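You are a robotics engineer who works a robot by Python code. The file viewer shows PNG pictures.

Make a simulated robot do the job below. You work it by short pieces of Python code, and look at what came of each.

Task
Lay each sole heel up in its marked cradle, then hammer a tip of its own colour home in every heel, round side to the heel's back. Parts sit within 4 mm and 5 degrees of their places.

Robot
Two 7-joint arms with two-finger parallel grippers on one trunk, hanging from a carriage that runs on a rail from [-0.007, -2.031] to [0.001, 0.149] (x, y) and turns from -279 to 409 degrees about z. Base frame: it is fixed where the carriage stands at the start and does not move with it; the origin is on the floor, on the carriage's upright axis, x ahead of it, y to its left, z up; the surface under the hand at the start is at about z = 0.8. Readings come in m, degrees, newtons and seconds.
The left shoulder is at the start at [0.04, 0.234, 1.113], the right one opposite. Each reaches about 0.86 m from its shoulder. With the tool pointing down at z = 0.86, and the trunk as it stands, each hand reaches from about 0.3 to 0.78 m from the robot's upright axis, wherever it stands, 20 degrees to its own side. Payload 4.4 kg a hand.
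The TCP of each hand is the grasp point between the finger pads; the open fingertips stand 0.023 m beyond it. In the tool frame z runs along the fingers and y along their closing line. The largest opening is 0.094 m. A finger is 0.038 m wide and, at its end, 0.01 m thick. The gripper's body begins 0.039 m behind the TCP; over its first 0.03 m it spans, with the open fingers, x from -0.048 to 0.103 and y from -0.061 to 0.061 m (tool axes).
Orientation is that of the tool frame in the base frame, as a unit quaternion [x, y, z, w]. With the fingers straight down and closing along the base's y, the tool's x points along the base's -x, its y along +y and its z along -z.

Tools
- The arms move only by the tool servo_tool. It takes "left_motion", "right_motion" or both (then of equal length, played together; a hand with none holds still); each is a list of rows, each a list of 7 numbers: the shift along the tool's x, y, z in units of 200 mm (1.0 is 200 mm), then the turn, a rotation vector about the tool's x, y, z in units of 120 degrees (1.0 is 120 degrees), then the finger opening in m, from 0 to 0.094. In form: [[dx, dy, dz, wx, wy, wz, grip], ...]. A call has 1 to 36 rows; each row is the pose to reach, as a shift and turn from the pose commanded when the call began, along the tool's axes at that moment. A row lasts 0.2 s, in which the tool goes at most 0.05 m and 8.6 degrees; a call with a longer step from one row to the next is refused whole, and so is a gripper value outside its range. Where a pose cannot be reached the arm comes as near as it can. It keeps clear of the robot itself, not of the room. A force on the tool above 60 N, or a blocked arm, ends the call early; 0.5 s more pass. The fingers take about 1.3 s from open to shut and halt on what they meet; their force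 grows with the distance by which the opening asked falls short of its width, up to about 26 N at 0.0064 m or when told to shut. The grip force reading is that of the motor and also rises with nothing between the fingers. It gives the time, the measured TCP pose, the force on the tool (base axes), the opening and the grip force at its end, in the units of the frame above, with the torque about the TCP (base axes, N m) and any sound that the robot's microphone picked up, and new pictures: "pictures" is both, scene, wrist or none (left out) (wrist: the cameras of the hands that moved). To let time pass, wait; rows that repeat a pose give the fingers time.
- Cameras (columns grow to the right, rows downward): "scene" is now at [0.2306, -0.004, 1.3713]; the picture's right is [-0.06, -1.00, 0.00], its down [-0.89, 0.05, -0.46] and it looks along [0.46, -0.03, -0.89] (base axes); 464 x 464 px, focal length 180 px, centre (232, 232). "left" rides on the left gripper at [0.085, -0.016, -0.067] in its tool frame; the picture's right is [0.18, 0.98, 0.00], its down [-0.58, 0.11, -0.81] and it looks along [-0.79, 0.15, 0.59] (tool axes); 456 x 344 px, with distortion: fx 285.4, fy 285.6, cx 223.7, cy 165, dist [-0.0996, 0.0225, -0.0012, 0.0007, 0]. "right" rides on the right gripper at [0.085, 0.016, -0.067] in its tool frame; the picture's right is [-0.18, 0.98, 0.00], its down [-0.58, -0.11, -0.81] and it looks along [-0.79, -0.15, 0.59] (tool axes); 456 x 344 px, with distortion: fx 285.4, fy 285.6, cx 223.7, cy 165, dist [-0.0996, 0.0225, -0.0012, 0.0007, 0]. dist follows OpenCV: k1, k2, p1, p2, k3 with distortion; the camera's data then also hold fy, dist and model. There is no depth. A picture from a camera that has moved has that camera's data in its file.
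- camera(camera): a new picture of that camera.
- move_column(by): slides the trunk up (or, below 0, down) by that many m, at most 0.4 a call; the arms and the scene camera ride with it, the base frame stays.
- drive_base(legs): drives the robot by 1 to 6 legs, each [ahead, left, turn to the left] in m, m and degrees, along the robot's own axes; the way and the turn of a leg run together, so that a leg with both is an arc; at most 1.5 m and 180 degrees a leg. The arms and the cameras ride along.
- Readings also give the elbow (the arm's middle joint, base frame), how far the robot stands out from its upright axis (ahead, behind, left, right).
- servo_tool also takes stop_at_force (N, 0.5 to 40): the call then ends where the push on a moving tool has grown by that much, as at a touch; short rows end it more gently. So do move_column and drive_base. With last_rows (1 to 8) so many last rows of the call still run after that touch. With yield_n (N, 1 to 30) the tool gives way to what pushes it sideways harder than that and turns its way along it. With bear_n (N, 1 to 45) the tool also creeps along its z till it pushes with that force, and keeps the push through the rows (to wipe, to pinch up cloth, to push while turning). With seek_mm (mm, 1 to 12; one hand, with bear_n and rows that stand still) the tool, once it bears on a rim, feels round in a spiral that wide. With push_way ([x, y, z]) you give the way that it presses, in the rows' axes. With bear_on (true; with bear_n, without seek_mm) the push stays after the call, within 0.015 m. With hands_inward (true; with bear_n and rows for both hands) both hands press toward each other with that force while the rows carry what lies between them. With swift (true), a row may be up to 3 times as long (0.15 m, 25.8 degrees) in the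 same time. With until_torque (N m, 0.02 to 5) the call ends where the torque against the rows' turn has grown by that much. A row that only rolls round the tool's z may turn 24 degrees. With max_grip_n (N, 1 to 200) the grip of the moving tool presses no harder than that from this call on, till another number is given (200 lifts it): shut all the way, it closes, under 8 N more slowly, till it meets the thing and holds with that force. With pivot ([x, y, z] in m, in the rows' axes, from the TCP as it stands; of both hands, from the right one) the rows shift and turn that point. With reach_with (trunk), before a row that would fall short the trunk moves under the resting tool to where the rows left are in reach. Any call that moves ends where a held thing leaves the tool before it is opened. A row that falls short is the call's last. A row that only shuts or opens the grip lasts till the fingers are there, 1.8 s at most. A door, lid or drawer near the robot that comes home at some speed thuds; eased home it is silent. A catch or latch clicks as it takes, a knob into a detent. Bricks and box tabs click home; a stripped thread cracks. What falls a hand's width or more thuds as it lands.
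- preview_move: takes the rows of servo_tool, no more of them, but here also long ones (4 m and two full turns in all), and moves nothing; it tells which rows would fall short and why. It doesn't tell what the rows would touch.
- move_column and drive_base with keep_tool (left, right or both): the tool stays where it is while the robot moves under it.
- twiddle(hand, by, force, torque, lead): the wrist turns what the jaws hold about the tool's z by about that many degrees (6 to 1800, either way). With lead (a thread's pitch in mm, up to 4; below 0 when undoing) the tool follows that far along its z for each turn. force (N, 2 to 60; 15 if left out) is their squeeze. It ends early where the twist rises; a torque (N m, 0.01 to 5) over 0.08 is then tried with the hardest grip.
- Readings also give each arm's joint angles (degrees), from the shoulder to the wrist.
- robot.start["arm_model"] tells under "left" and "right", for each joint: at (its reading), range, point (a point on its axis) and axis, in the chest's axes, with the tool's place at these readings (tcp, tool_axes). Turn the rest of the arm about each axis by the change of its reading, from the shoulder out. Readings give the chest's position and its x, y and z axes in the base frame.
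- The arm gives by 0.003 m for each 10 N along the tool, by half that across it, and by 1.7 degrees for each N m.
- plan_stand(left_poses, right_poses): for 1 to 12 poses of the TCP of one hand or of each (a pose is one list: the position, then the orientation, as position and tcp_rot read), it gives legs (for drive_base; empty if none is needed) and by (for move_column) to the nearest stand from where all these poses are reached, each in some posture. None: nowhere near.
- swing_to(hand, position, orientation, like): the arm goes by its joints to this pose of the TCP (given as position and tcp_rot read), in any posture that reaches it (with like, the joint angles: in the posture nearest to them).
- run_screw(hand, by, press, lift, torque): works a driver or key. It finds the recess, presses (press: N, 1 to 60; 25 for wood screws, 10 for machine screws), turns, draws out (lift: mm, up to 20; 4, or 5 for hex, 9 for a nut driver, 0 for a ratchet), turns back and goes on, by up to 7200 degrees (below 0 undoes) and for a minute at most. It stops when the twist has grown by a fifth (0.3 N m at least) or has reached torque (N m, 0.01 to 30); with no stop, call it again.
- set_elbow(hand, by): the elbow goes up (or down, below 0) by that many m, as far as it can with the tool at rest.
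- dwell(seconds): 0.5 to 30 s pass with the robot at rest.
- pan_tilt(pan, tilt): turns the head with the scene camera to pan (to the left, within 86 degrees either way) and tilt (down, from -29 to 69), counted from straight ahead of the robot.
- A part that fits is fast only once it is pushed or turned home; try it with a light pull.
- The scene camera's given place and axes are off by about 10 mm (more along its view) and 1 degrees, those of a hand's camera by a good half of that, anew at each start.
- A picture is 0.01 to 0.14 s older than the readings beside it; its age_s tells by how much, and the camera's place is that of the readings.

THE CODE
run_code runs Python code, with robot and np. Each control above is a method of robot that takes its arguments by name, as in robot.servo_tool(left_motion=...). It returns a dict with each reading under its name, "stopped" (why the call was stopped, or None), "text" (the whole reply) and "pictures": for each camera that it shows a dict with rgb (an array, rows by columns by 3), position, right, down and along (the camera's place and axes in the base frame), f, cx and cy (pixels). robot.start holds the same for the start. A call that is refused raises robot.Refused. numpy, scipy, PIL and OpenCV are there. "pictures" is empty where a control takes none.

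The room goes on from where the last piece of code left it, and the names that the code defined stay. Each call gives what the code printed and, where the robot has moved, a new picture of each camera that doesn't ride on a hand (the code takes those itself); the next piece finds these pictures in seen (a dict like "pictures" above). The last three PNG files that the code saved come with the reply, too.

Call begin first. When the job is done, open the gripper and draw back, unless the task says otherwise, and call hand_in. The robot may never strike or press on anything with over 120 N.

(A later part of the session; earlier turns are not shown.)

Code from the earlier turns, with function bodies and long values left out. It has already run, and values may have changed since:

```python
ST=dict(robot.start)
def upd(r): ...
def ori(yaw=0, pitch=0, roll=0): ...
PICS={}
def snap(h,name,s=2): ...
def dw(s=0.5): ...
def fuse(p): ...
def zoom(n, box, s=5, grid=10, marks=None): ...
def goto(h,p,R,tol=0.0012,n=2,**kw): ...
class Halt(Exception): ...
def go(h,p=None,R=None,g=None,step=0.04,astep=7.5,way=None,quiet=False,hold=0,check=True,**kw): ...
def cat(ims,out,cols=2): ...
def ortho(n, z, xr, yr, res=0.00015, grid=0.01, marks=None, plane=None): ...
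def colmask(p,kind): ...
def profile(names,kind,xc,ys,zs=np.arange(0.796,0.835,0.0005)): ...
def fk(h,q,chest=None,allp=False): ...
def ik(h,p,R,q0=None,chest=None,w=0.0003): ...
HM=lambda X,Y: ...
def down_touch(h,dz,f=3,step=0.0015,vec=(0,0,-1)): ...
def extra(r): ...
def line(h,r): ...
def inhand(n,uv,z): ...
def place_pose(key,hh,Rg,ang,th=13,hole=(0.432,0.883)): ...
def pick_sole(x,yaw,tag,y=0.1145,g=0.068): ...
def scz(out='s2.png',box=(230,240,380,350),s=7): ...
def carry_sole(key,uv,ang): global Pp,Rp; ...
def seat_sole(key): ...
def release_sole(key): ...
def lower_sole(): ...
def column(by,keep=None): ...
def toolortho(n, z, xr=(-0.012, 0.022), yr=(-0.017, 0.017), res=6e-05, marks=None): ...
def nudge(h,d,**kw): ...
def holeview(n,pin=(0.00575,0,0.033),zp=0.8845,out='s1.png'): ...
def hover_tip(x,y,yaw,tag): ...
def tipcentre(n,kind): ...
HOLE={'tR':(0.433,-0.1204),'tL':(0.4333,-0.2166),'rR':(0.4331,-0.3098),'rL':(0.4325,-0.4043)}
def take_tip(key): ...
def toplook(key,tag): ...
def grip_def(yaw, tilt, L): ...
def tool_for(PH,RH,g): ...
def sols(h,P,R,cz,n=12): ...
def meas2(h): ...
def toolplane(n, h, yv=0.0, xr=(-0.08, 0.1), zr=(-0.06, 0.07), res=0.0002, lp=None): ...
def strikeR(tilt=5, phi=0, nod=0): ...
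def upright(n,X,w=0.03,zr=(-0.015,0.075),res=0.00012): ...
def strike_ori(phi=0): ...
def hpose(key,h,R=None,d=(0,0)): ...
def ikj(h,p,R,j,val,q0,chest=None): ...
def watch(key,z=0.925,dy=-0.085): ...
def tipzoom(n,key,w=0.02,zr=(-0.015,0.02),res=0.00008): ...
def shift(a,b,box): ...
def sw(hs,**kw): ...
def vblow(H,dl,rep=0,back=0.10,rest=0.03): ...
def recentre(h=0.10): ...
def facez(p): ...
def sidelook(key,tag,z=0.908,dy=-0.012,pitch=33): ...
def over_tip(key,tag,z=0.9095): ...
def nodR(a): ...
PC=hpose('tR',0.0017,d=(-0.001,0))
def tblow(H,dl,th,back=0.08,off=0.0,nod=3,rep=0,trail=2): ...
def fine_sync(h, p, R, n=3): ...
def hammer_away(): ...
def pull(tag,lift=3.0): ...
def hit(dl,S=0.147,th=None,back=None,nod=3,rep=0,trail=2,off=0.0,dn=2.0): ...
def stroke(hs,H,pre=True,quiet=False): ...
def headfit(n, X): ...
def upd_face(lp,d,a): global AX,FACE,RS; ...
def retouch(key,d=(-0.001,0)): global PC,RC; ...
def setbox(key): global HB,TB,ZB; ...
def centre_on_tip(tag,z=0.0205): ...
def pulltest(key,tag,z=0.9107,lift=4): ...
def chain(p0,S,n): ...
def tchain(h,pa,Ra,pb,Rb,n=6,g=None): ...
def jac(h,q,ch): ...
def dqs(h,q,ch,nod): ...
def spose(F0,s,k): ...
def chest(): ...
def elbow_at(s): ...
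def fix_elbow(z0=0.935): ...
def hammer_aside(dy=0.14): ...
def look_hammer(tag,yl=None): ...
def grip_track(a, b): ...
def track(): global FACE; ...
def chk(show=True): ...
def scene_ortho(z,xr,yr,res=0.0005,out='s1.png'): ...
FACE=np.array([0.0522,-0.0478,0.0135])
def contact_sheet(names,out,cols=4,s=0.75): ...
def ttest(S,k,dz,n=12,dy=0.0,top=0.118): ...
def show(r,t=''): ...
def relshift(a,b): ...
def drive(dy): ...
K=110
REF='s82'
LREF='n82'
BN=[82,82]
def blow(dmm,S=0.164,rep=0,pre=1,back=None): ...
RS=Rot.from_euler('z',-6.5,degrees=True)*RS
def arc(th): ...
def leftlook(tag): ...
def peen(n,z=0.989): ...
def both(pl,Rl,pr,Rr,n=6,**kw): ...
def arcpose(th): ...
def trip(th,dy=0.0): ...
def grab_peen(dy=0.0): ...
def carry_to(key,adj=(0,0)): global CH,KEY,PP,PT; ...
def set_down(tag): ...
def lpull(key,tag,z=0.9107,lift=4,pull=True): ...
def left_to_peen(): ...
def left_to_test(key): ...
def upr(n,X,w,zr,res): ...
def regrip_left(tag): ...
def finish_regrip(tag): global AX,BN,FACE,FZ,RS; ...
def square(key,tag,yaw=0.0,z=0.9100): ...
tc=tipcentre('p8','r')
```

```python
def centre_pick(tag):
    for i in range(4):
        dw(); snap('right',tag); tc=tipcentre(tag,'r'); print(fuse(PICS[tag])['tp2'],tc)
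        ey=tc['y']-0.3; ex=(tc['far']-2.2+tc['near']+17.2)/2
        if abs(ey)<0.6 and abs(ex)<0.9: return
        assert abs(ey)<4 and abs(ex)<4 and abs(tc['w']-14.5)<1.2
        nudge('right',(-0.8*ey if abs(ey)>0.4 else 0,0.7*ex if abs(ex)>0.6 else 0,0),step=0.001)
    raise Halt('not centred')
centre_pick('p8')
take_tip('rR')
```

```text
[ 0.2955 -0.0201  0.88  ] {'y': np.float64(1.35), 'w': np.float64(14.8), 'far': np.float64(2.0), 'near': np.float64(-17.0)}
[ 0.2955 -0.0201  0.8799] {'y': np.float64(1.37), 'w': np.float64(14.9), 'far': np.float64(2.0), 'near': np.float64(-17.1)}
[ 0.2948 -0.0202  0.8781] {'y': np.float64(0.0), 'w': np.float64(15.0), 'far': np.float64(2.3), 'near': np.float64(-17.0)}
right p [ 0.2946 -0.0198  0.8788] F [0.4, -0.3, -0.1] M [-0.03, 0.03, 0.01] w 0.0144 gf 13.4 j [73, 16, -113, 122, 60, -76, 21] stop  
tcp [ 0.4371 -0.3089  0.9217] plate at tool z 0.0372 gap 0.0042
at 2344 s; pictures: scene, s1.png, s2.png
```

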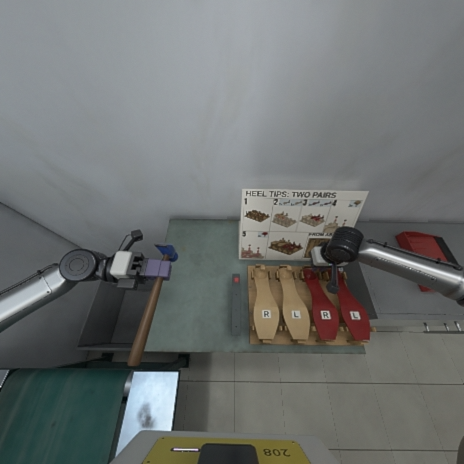

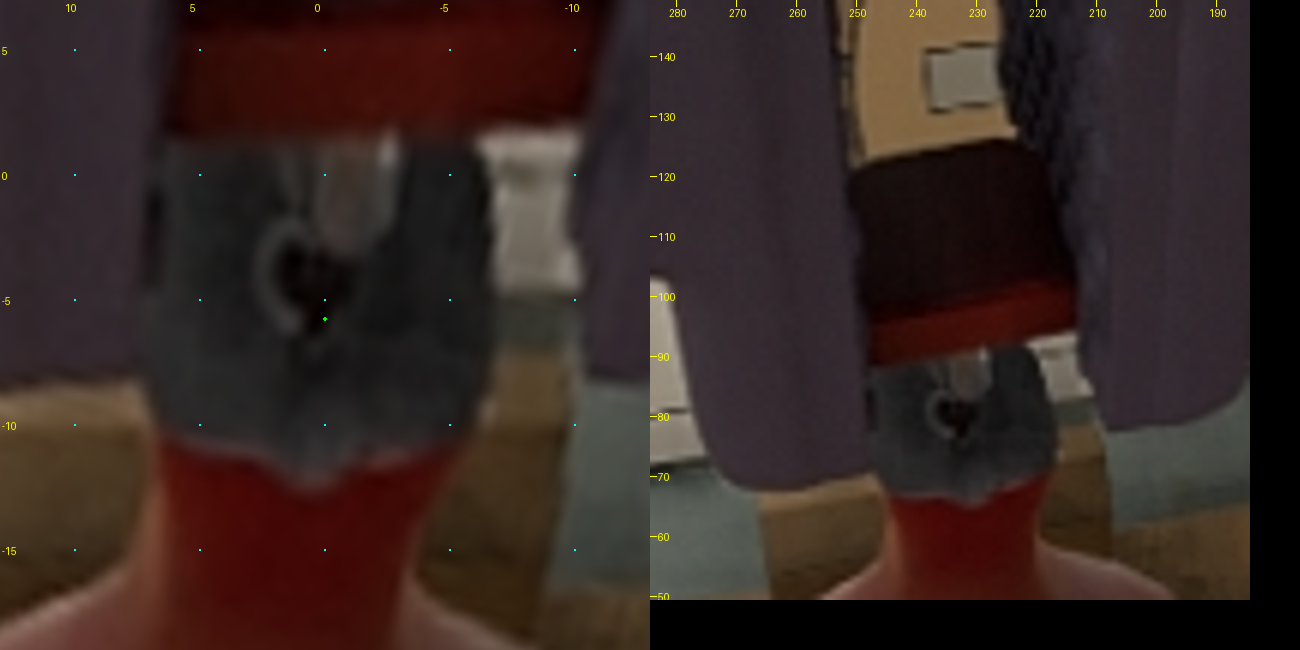

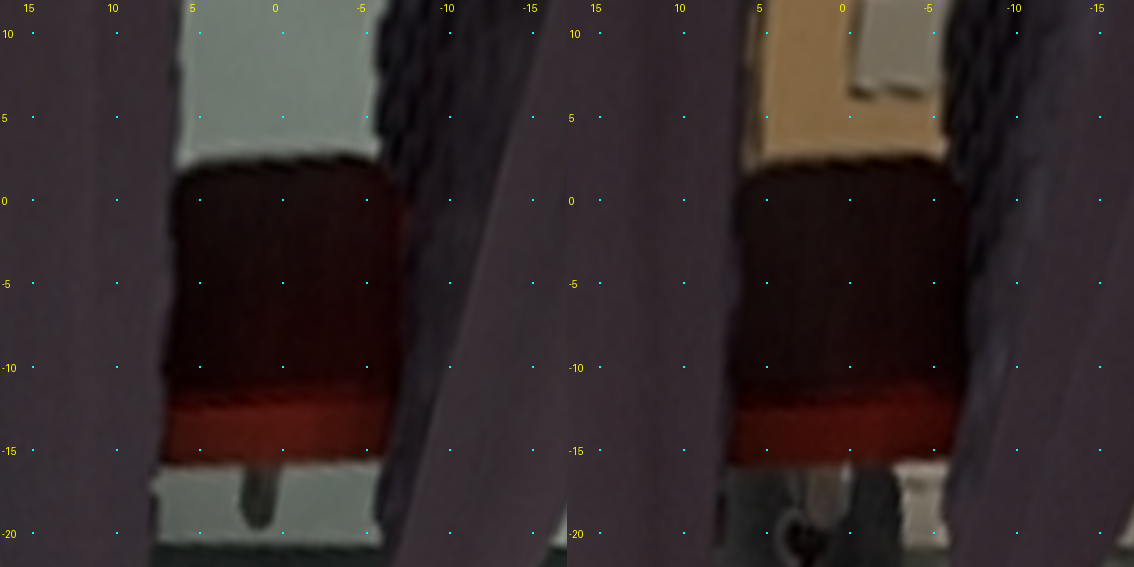

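```python
nudge('right',(1.0,1.1,0),step=0.001); nudge('right',(0,0,-2.7),step=0.001,stop_at_force=4); dw(); snap('right','rRj'); holeview('rRj'); holeview('u1',out='s2.png')
```

```text
tcp [ 0.4399 -0.3073  0.9189] plate at tool z 0.0344 gap 0.0014
tcp [ 0.439  -0.2158  0.9202] plate at tool z 0.0357 gap 0.0027
at 2346 s; pictures: scene, s1.png, s2.png
```

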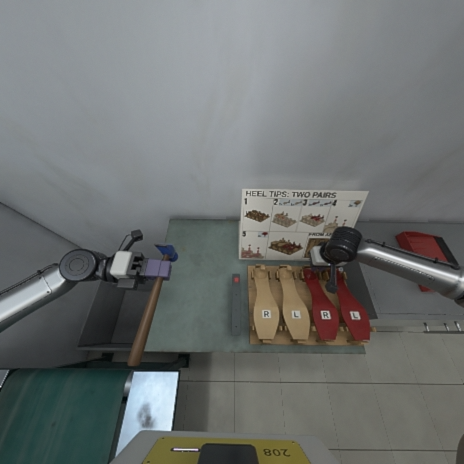

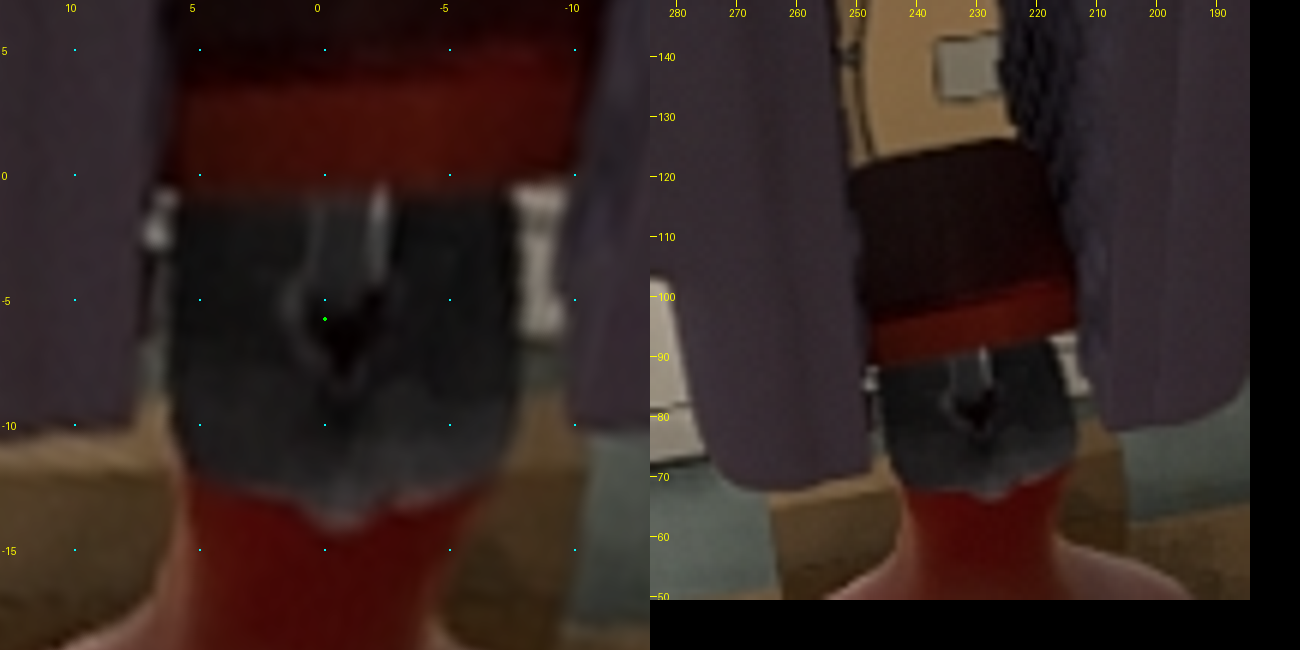

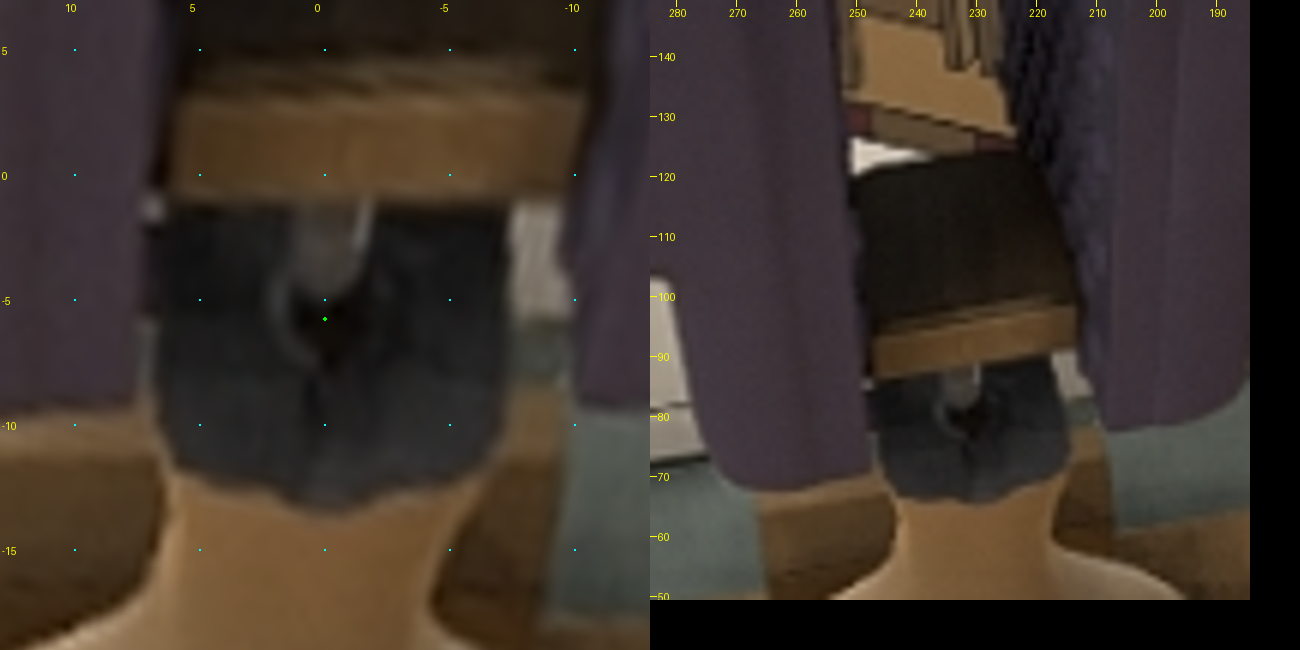

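```python
nudge('right',(-0.4,0,0),step=0.001)
r=down_touch('right',0.014,f=4,step=0.0006); dw(); snap('right','rRk'); print(fuse(PICS['rRk'])['tp2'])
cat([zoom(n,(185,45,285,150),6) for n in('rRj','rRk')],'s1.png')
```

```text
right p [ 0.4387 -0.308   0.9079] F [-0.1, 0.6, 1.7] M [0.02, -0.02, 0.01] w 0.0141 gf 26.0 j [73, 59, -99, 112, 72, -72, 56] stop stopped in row 24 (right hand): the force on the tool changed by as much as was asked; the 
[ 0.4387 -0.3081  0.9078]
at 2352 s; pictures: scene, s1.png
```

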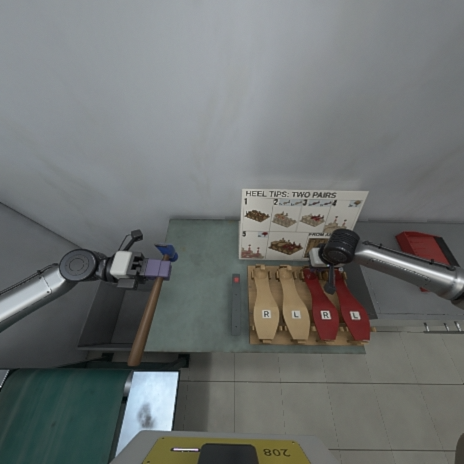

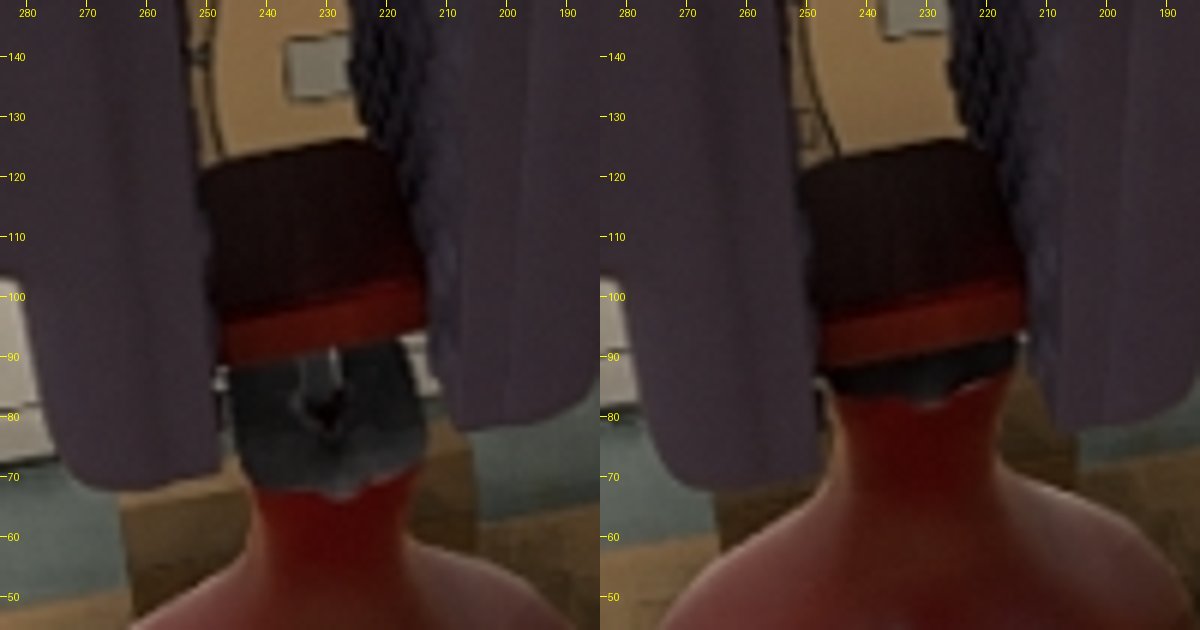

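```python
go('right',None,None,g=0.03,quiet=True); dw(); snap('right','rRl')
nudge('right',(0,0,40),step=0.008)
a=toplook('rR','tk14'); cat([zoom('rRl',(185,45,285,150),6),a],'s2.png')
go('right',[0.42,-0.2,0.975],ori(20,0),g=0.03,quiet=True); go('right',[0.397,-0.04,0.96],ori(90,0),quiet=True)
hover_tip(0.3960,-0.0255,90,'p9'); print(tipcentre('p9','r'))
```

```text
[ 0.397  -0.0185  0.8788]
{'y': np.float64(1.49), 'w': np.float64(14.1), 'far': np.float64(1.4), 'near': np.float64(-17.9)}
at 2369 s; pictures: scene, s2.png, s1.png
```

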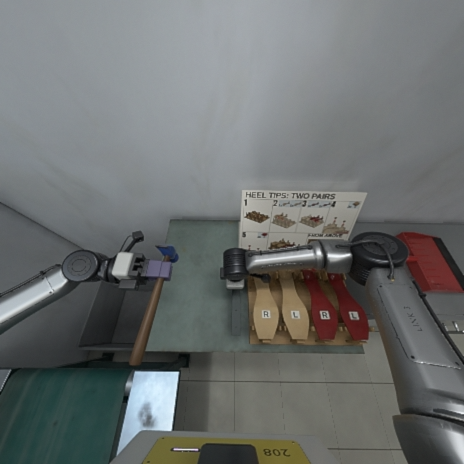

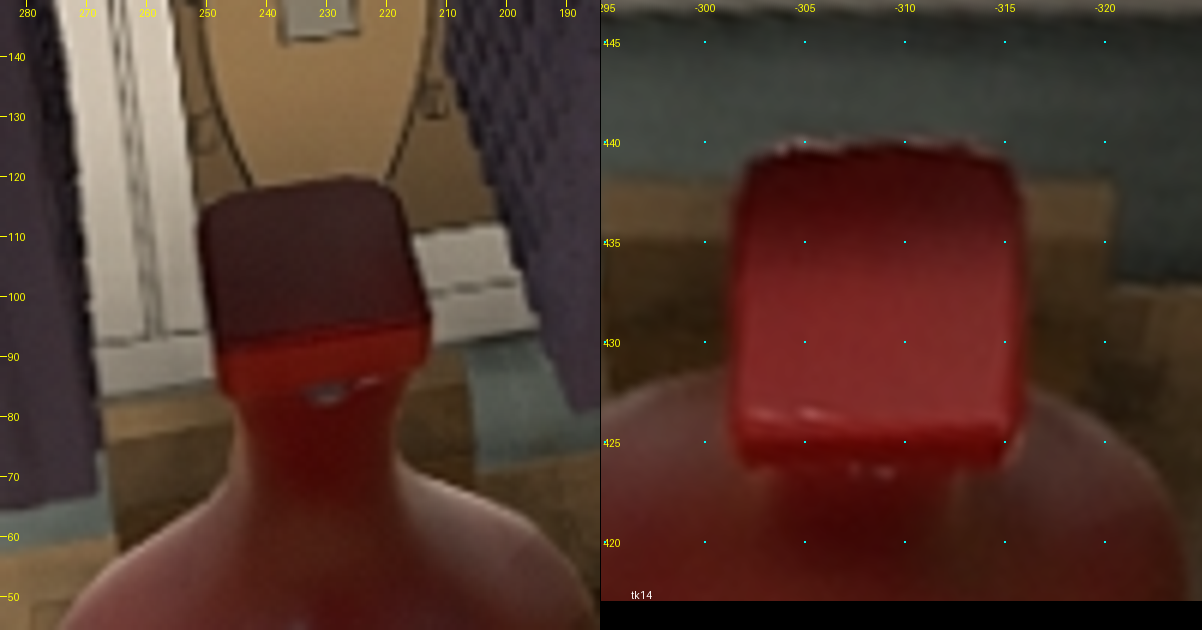

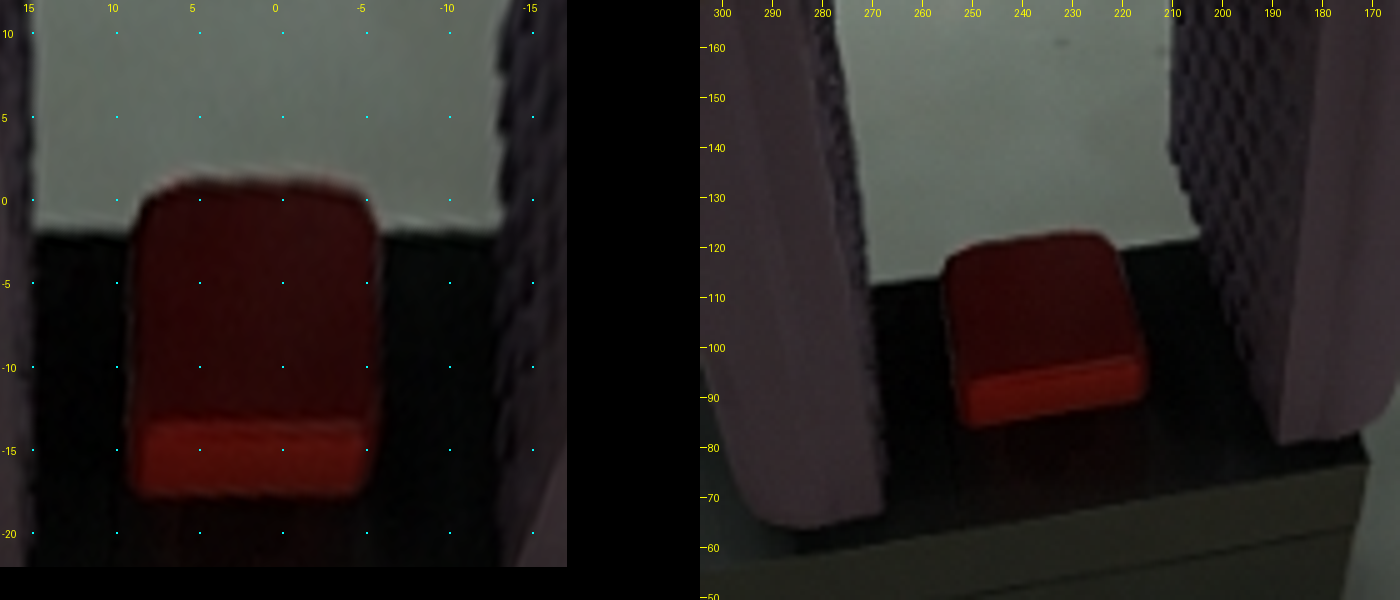

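```python
HOLE['rR']=(0.4328,-0.3090)
centre_pick('p10')
take_tip('rL')
```

```text
[ 0.3971 -0.0185  0.8788] {'y': np.float64(1.61), 'w': np.float64(14.4), 'far': np.float64(1.4), 'near': np.float64(-18.0)}
[ 0.3954 -0.0194  0.8786] {'y': np.float64(0.16), 'w': np.float64(14.3), 'far': np.float64(1.9), 'near': np.float64(-17.3)}
right p [ 0.3951 -0.0193  0.8785] F [0.0, -0.8, 0.3] M [-0.04, -0.05, 0.01] w 0.0142 gf 12.7 j [72, 18, -105, 106, 67, -76, 2] stop  
tcp [ 0.4383 -0.404   0.9204] plate at tool z 0.0359 gap 0.0029
at 2389 s; pictures: scene, s1.png, s2.png
```

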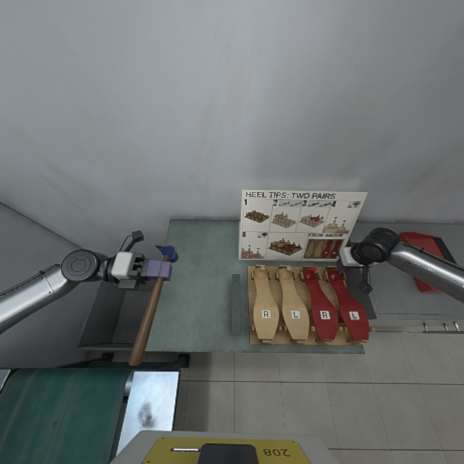

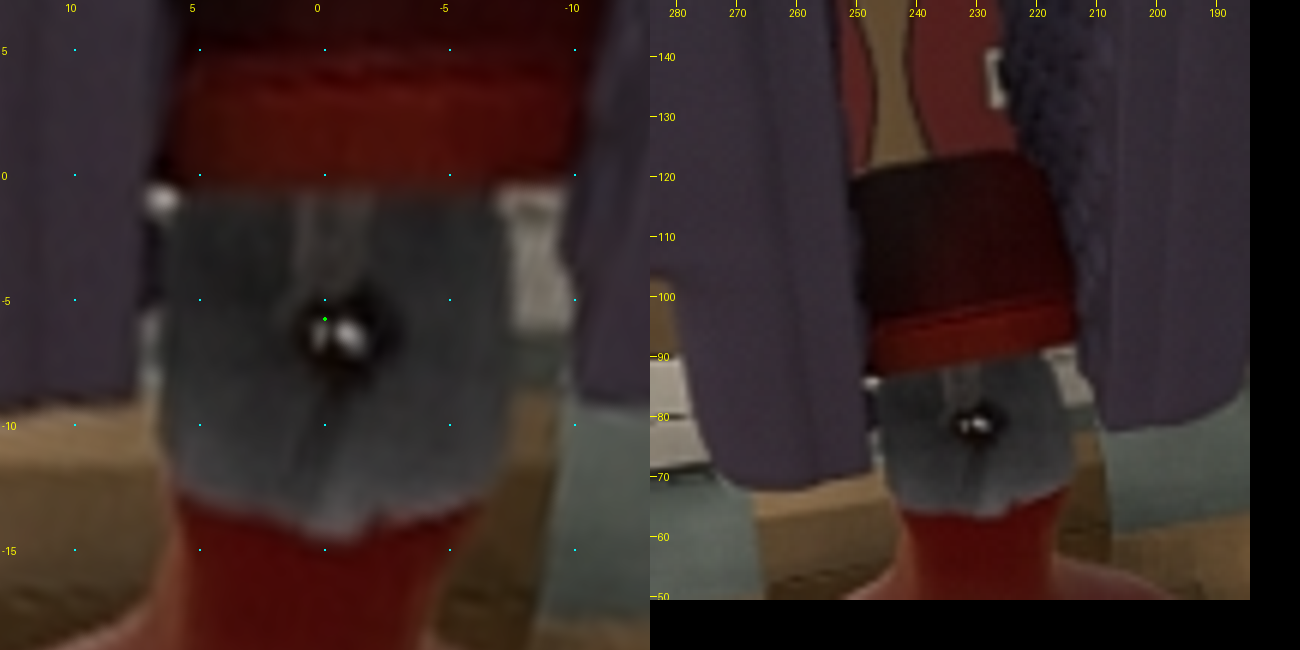

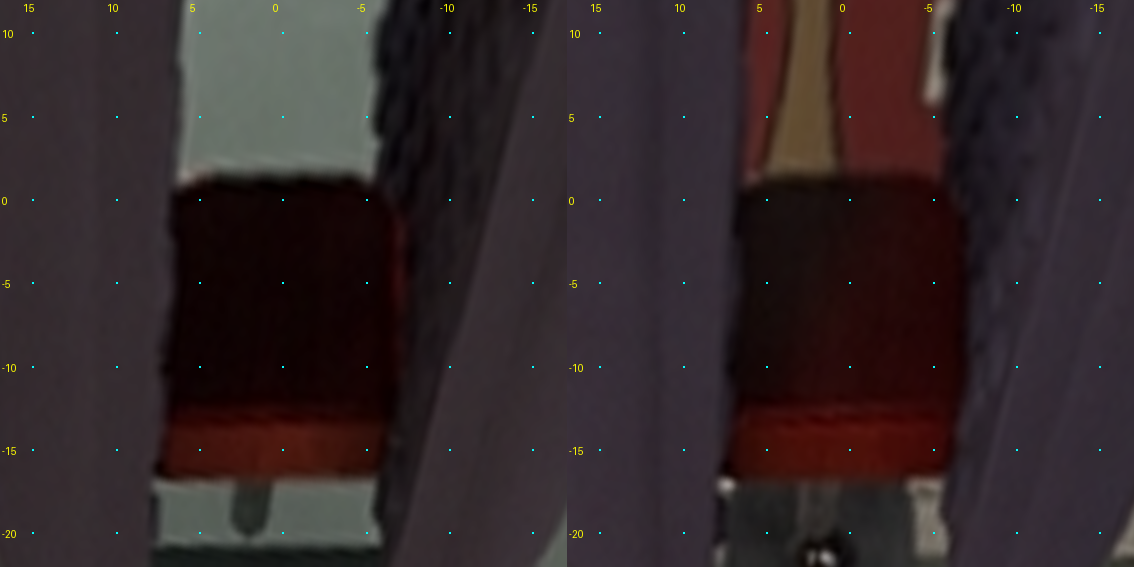

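```python
nudge('right',(-0.7,-0.8,-1.2),step=0.001,stop_at_force=4); dw(); snap('right','rLj'); holeview('rLj')
```

```text
tcp [ 0.4386 -0.4051  0.9194] plate at tool z 0.0349 gap 0.0019
at 2390 s; pictures: scene, s1.png
```

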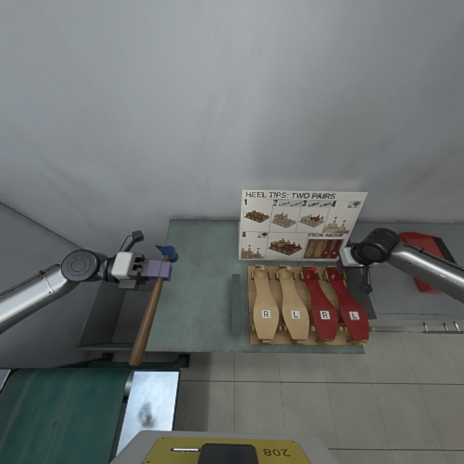

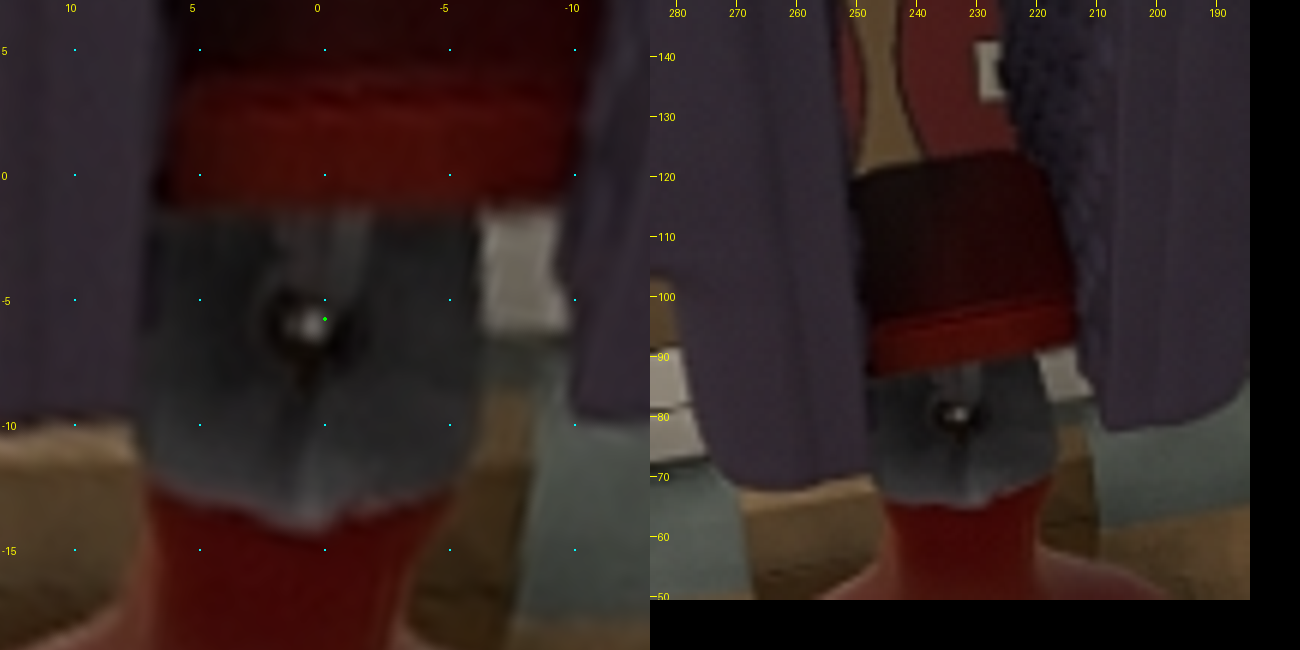

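```python
nudge('right',(0,0.3,0),step=0.001)
r=down_touch('right',0.0145,f=4,step=0.0006); dw(); snap('right','rLk'); print(fuse(PICS['rLk'])['tp2'])
cat([zoom(n,(185,45,285,150),6) for n in('rLj','rLk')],'s1.png')
```

```text
right p [ 0.4382 -0.4043  0.9087] F [0.3, 0.1, 0.6] M [-0.02, -0.04, 0.02] w 0.0141 gf 26.2 j [68, 68, -92, 106, 75, -71, 40] stop stopped in row 25 (right hand): the force on the tool changed by as much as was asked; the 
[ 0.4378 -0.4051  0.9083]
at 2397 s; pictures: scene, s1.png
```

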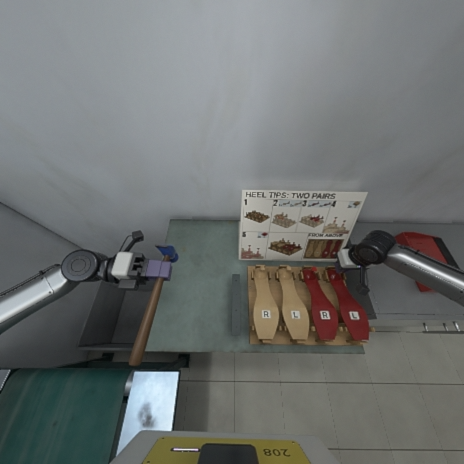

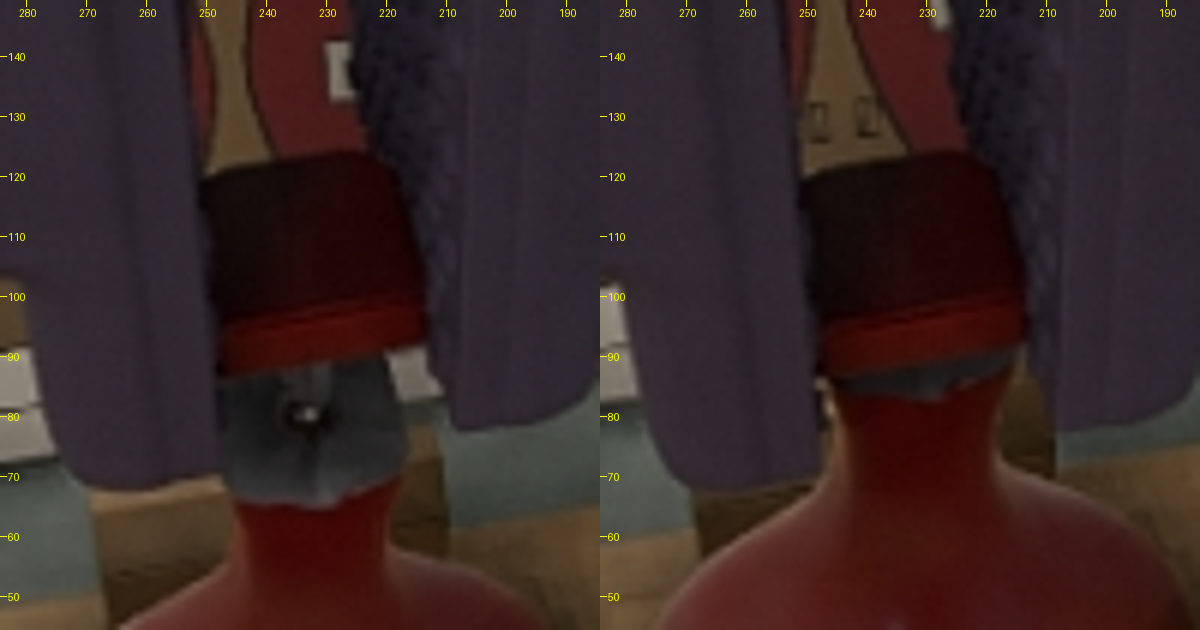

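```python
go('right',None,None,g=0.03,quiet=True); dw(); snap('right','rLl')
nudge('right',(0,0,40),step=0.008)
a=toplook('rL','tk15'); cat([zoom('rLl',(185,45,285,150),6),a],'s3.png')
go('right',[0.41,-0.25,1.14],ori(60,20),g=0.094,quiet=True)
go('left',[0.365,0.13,1.16],RS,quiet=True,step=0.025)
drive(-0.361-ST['chest position'][1])
column(1.128-ST['chest position'][2]); F0=np.array([*HOLE['tL'],0.889]); fix_elbow(0.95); print(ST['left_elbow'])
go('right',[0.41,-0.42,0.99],ori(90,30),quiet=True)
lp,X=look_hammer('hf7',yl=-0.19); snap('left','n90'); line('left',ST)
```

```text
[0.0007, -0.3632, -0.2] [-0.002, -0.3615, 1.2509] None []
[-0.001, -0.3608, 1.1298] []
left p [ 0.3638 -0.229   1.0366] F [0.1, 1.3, -5.3] M [0.04, 0.18, -0.02] w 0.0221 gf 26.1 j [41, 64, -46, 134, 126, -37, -141] stop  
right p [ 0.407  -0.6084  1.016 ] F [-0.5, 0.1, 0.3] M [0.04, 0.04, 0.01] w 0.0943 gf 0.1 j [85, 67, -77, 131, 93, -78, 3] stop  
[0.1839, 0.1937, 1.0039]
hf7b view dir [0.6553 0.7553 0.    ] height 0.0262111878010427 dist 0.2194727331911675
hf7a view dir [0.0227 0.9997 0.    ] height 0.038037090422226916 dist 0.20500990413900458
left p [ 0.3498 -0.1883  0.9987] F [-0.6, -0.4, -4.1] M [0.02, 0.16, 0.0] w 0.0221 gf 25.8 j [28, 70, -38, 133, 136, -40, -156] stop
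at 2421 s; pictures: scene, s3.png, s1.png, s2.png
```

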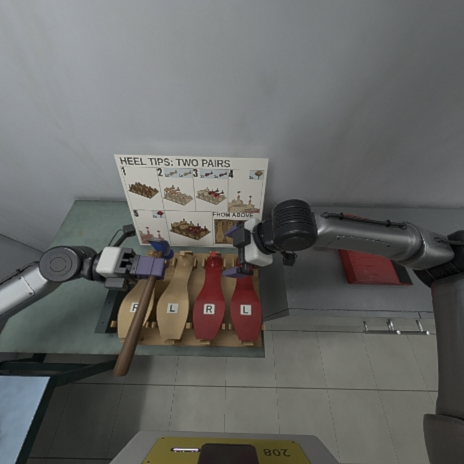

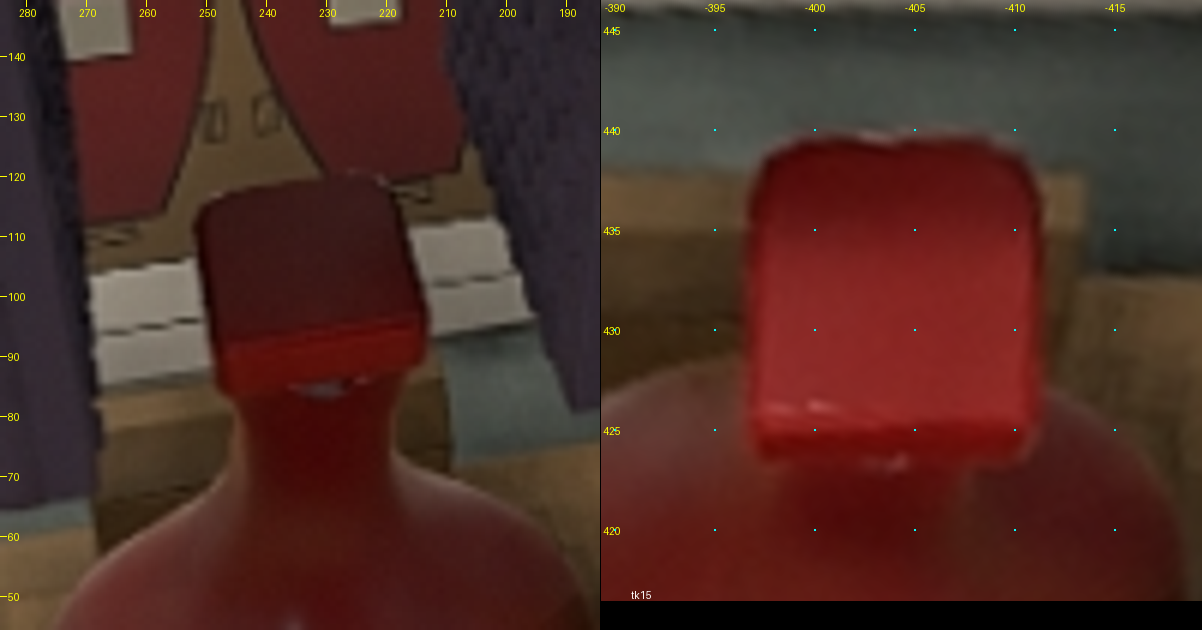

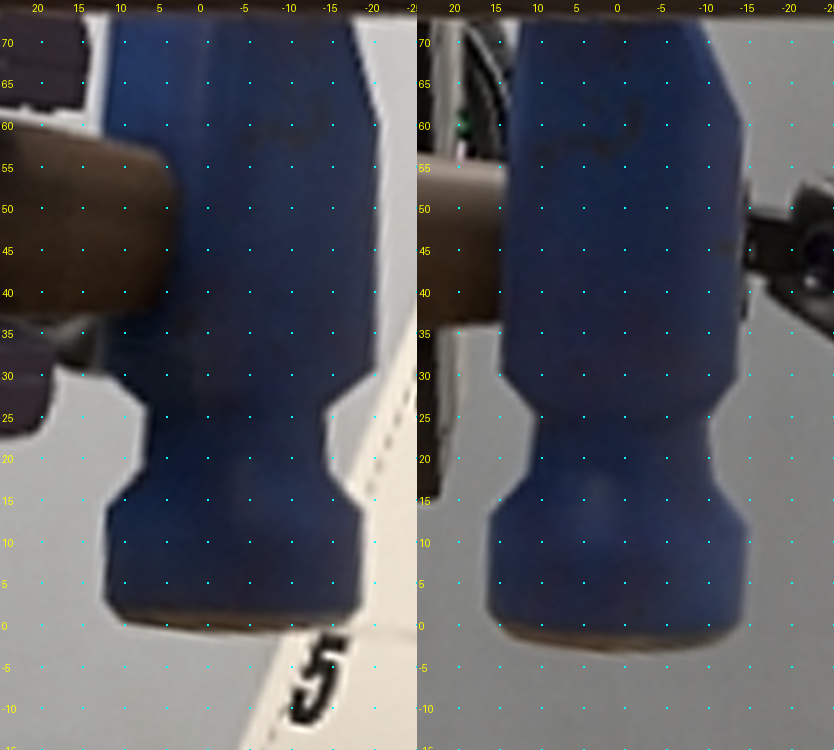

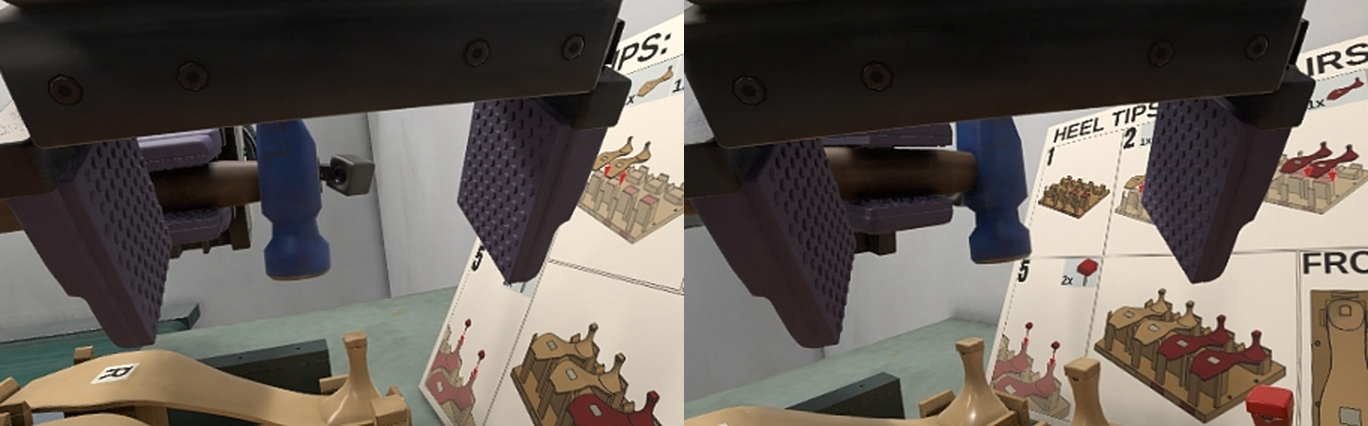

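```python
upd_face(lp,(-1.1,-6.1,-1.0),(0.025,-0.004)); FZ=(FACE.copy(),'n90'); HOLE['rL']=(0.4323,-0.4040); HOLE['tL']=(0.4332,-0.2155)
def swung(key,ds,idx):
    global F0,REF,LREF,BN,K
    F0=np.array([*HOLE[key],0.889]); K=110
    go('right',[0.42,HOLE[key][1]-0.13,0.985],ori(90,30),g=0.094,quiet=True)
    go('left',hpose(key,0.04),RS,quiet=True,step=0.015); fix_elbow(0.95)
    watch(key)
    f=retouch(key,d=(0.001,-0.001)); F0=PC+RS.apply(FACE); snap('right','w%d'%idx)
    assert abs(f[2]-0.889)<0.003
    cat([upright('w%d'%idx,np.array([*HOLE[key],0.889]),0.025,(-0.02,0.04),0.0001)],'s3.png')
    go('left',*spose(F0,0.03,K),quiet=True,step=0.01); go('left',*spose(F0,0.118,K),quiet=True,step=0.02); dw()
    snap('left','n%d'%idx); snap('right','s%d'%idx); REF='s%d'%idx; LREF='n%d'%idx; BN=[idx,idx]; setbox(key)
    for d in ds:
        r=blow(d); chk()
        if r['stopped']: break
swung('tL',(38,),100)
```

```text
[ 0.0515 -0.0466  0.0212] [ 0.0258  0.9807 -0.1939] [ 0.0053 -0.981  -0.1939]
sync [1. 0. 0.] [ 0.16  0.04 -0.19]
left p [ 0.3794 -0.2044  0.9386] F [0.2, 0.2, -2.6] M [0.01, 0.0, 0.05] w 0.0221 gf 26.2 j [24, 60, -39, 125, 127, -43, -159] stop stopped in row 11 (left hand): the force on the tool changed by as much as was asked; the  
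contact face [ 0.4323 -0.2155  0.8895] off mm [-0.9 -0. ] rot [ 0.1 -0.2  0.3]
w100 view dir [0.1239 0.9923 0.    ] height 0.05669554937948951 dist 0.19441721323867892
dl 38 start [-3.2  1.1  1.6] end [-2.2  4.   3.3] dt 1.5 F [-0.3, 0.5, -4.4] w 0.0222 j [33, 64, -32, 134, 126, -41, -153] []
    s101 tip [-0.35, 0.23] heel [-0.35, 0.2] grip px 3.73 total mm 1.0
at 2438 s; pictures: scene, s3.png, s2.png, s1.png
```

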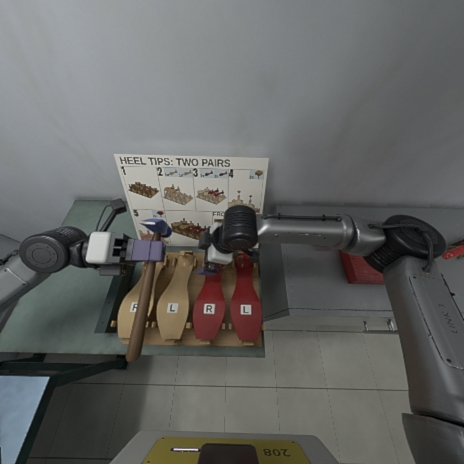

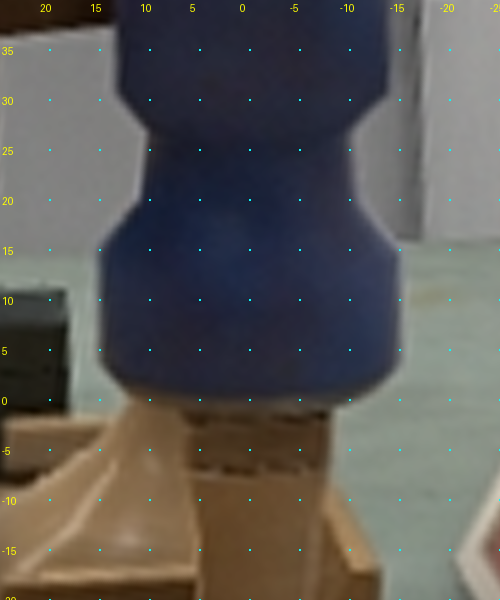

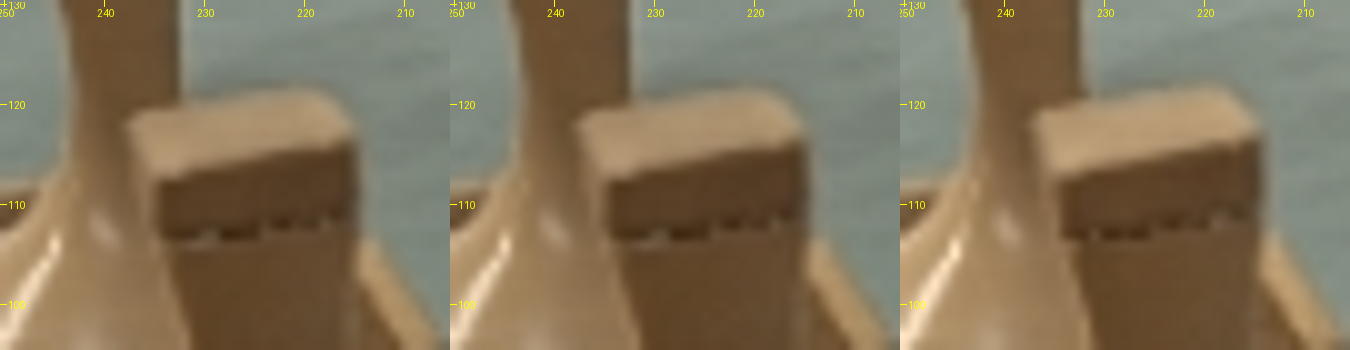

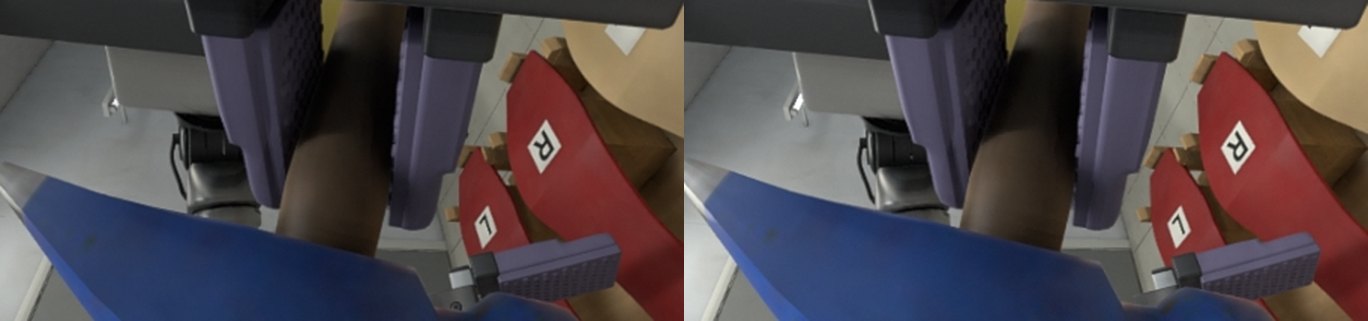

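```python
def sole_h(x,y):
    # rough upper envelope of the jig with soles
    if not(0.19<x<0.46 and -0.46<y<-0.07): return 0.85 if (0.2<x<0.42 and -0.04<y<-0.01) else (0.8 if x>0.17 else 0)
    near=min(abs(y-HOLE[k][1]) for k in HOLE)
    if x>0.42 and near<0.012: return 0.89
    return float(np.interp(x,[0.19,0.29,0.33,0.38,0.46],[0.897,0.897,0.882,0.862,0.862]))
def clearance(q,ch,r=0.047):
    pts=fk('left',q,ch,allp=True); best=1
    for a,b,rr in ((pts[3],pts[3],0.065),(pts[3],pts[5],r),(pts[5],pts[5],0.052)):
        for t in np.linspace(0,1,16):
            c=a+(b-a)*t
            for dx in np.linspace(-rr,rr,7):
                for dy in np.linspace(-rr,rr,7):
                    h2=rr*rr-dx*dx-dy*dy
                    if h2>=0: best=min(best,c[2]-np.sqrt(h2)-sole_h(c[0]+dx,c[1]+dy))
    return round(best*1e3)
Ft=np.array([*HOLE['rL'],0.889])
for cz in (1.16,1.21,1.26):
  for ty in (0.0,0.05,0.10):
    ch=(np.array([0,Ft[1]-ty,cz]),0); qq=np.array([34,43,-50,128,98,-38,-131.])
    for j3 in (-55,-68,-80):
        q,e=ikj('left',*spose(Ft,0,110),2,j3,qq,ch); qq=q; qs={}
        for seq in ([0.04,0.08,0.125],[-0.02,-0.04]):
            a=q
            for s in seq: a,e1,e2=ik('left',*spose(Ft,s,110),a,ch); qs[s]=a
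        print(cz,ty,q.round().astype(int).tolist(),'el z',fk('left',q,ch,allp=True)[3][2].round(3),'dq',(qs[0.125]-qs[-0.04]).round().astype(int).tolist(),'j7',qs[-0.04][6].round(),'clear',clearance(qs[-0.02],ch))
```

```text
1.16 0.0 [32, 39, -55, 122, 96, -36, -137] el z 0.908 dq [13, 2, 4, 16, -17, -2, 20] j7 -142.0 clear -20
1.16 0.0 [42, 43, -68, 122, 102, -26, -140] el z 0.951 dq [16, 3, 2, 16, -23, 1, 26] j7 -146.0 clear 4
1.16 0.0 [52, 45, -80, 122, 112, -18, -146] el z 0.989 dq [22, 4, -5, 16, -32, 6, 36] j7 -152.0 clear 27
1.16 0.05 [32, 47, -55, 123, 109, -34, -148] el z 0.939 dq [15, 5, 3, 16, -14, 3, 18] j7 -152.0 clear -5
1.16 0.05 [43, 51, -68, 123, 118, -26, -155] el z 0.978 dq [19, 6, -2, 16, -16, 7, 20] j7 -159.0 clear 17
1.16 0.05 [52, 53, -80, 123, 130, -21, -165] el z 1.011 dq [26, 6, -9, 16, -13, 10, 17] j7 -168.0 clear 33
1.16 0.1 [32, 56, -55, 123, 124, -35, -161] el z 0.973 dq [14, 7, 4, 16, -9, 6, 13] j7 -164.0 clear 13
1.16 0.1 [43, 59, -68, 123, 134, -30, -169] el z 1.006 dq [17, 7, 2, 16, -9, 7, 13] j7 -172.0 clear 29
1.16 0.1 [52, 60, -80, 123, 145, -26, -179] el z 1.034 dq [23, 8, -6, 16, -3, 9, 7] j7 -172.0 clear 31
1.21 0.0 [27, 37, -55, 117, 99, -36, -148] el z 0.939 dq [11, 4, 3, 19, -19, 1, 21] j7 -153.0 clear -4
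1.21 0.0 [37, 41, -68, 117, 108, -26, -152] el z 0.977 dq [15, 5, -1, 19, -26, 5, 28] j7 -158.0 clear 18
1.21 0.0 [46, 43, -80, 117, 120, -19, -161] el z 1.012 dq [27, 6, -14, 19, -34, 14, 37] j7 -166.0 clear 33
1.21 0.05 [27, 45, -55, 118, 112, -35, -158] el z 0.968 dq [13, 7, 1, 19, -15, 6, 18] j7 -162.0 clear 11
1.21 0.05 [37, 49, -68, 118, 123, -28, -166] el z 1.003 dq [18, 8, -4, 19, -17, 10, 19] j7 -169.0 clear 29
1.21 0.05 [47, 51, -80, 118, 136, -22, -176] el z 1.034 dq [28, 9, -16, 19, -5, 16, 8] j7 -172.0 clear 33
1.21 0.1 [27, 53, -55, 118, 125, -37, -169] el z 0.999 dq [12, 8, 3, 19, -9, 8, 11] j7 -172.0 clear 25
1.21 0.1 [37, 56, -68, 118, 136, -31, -178] el z 1.031 dq [18, 11, -6, 19, -4, 12, 7] j7 -172.0 clear 27
1.21 0.1 [47, 58, -80, 118, 147, -27, -188] el z 1.058 dq [18, 11, -6, 19, -4, 12, 7] j7 -172.0 clear 27
1.26 0.0 [23, 35, -55, 111, 104, -36, -159] el z 0.972 dq [10, 6, 1, 22, -20, 5, 21] j7 -164.0 clear 14
1.26 0.0 [32, 39, -68, 111, 115, -27, -165] el z 1.006 dq [16, 8, -6, 22, -26, 11, 27] j7 -170.0 clear 31
1.26 0.0 [42, 41, -80, 111, 130, -20, -176] el z 1.038 dq [34, 9, -26, 22, -2, 24, 7] j7 -172.0 clear 33
1.26 0.05 [23, 43, -55, 112, 115, -37, -168] el z 0.998 dq [11, 9, 0, 22, -15, 9, 16] j7 -171.0 clear 25
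1.26 0.05 [32, 46, -68, 112, 127, -29, -176] el z 1.031 dq [22, 12, -14, 22, -6, 18, 10] j7 -172.0 clear 29
1.26 0.05 [42, 48, -80, 112, 141, -24, -188] el z 1.06 dq [22, 12, -14, 22, -6, 18, 10] j7 -172.0 clear 29
1.26 0.1 [23, 50, -55, 111, 127, -39, -178] el z 1.027 dq [13, 13, -5, 22, -2, 15, 6] j7 -172.0 clear 21
1.26 0.1 [32, 53, -68, 111, 138, -33, -187] el z 1.057 dq [13, 13, -5, 22, -2, 15, 6] j7 -172.0 clear 21
1.26 0.1 [42, 55, -80, 111, 150, -29, -197] el z 1.083 dq [13, 13, -5, 22, -2, 15, 6] j7 -172.0 clear 21
at 2438 s; pictures: none, as the robot has not moved
```

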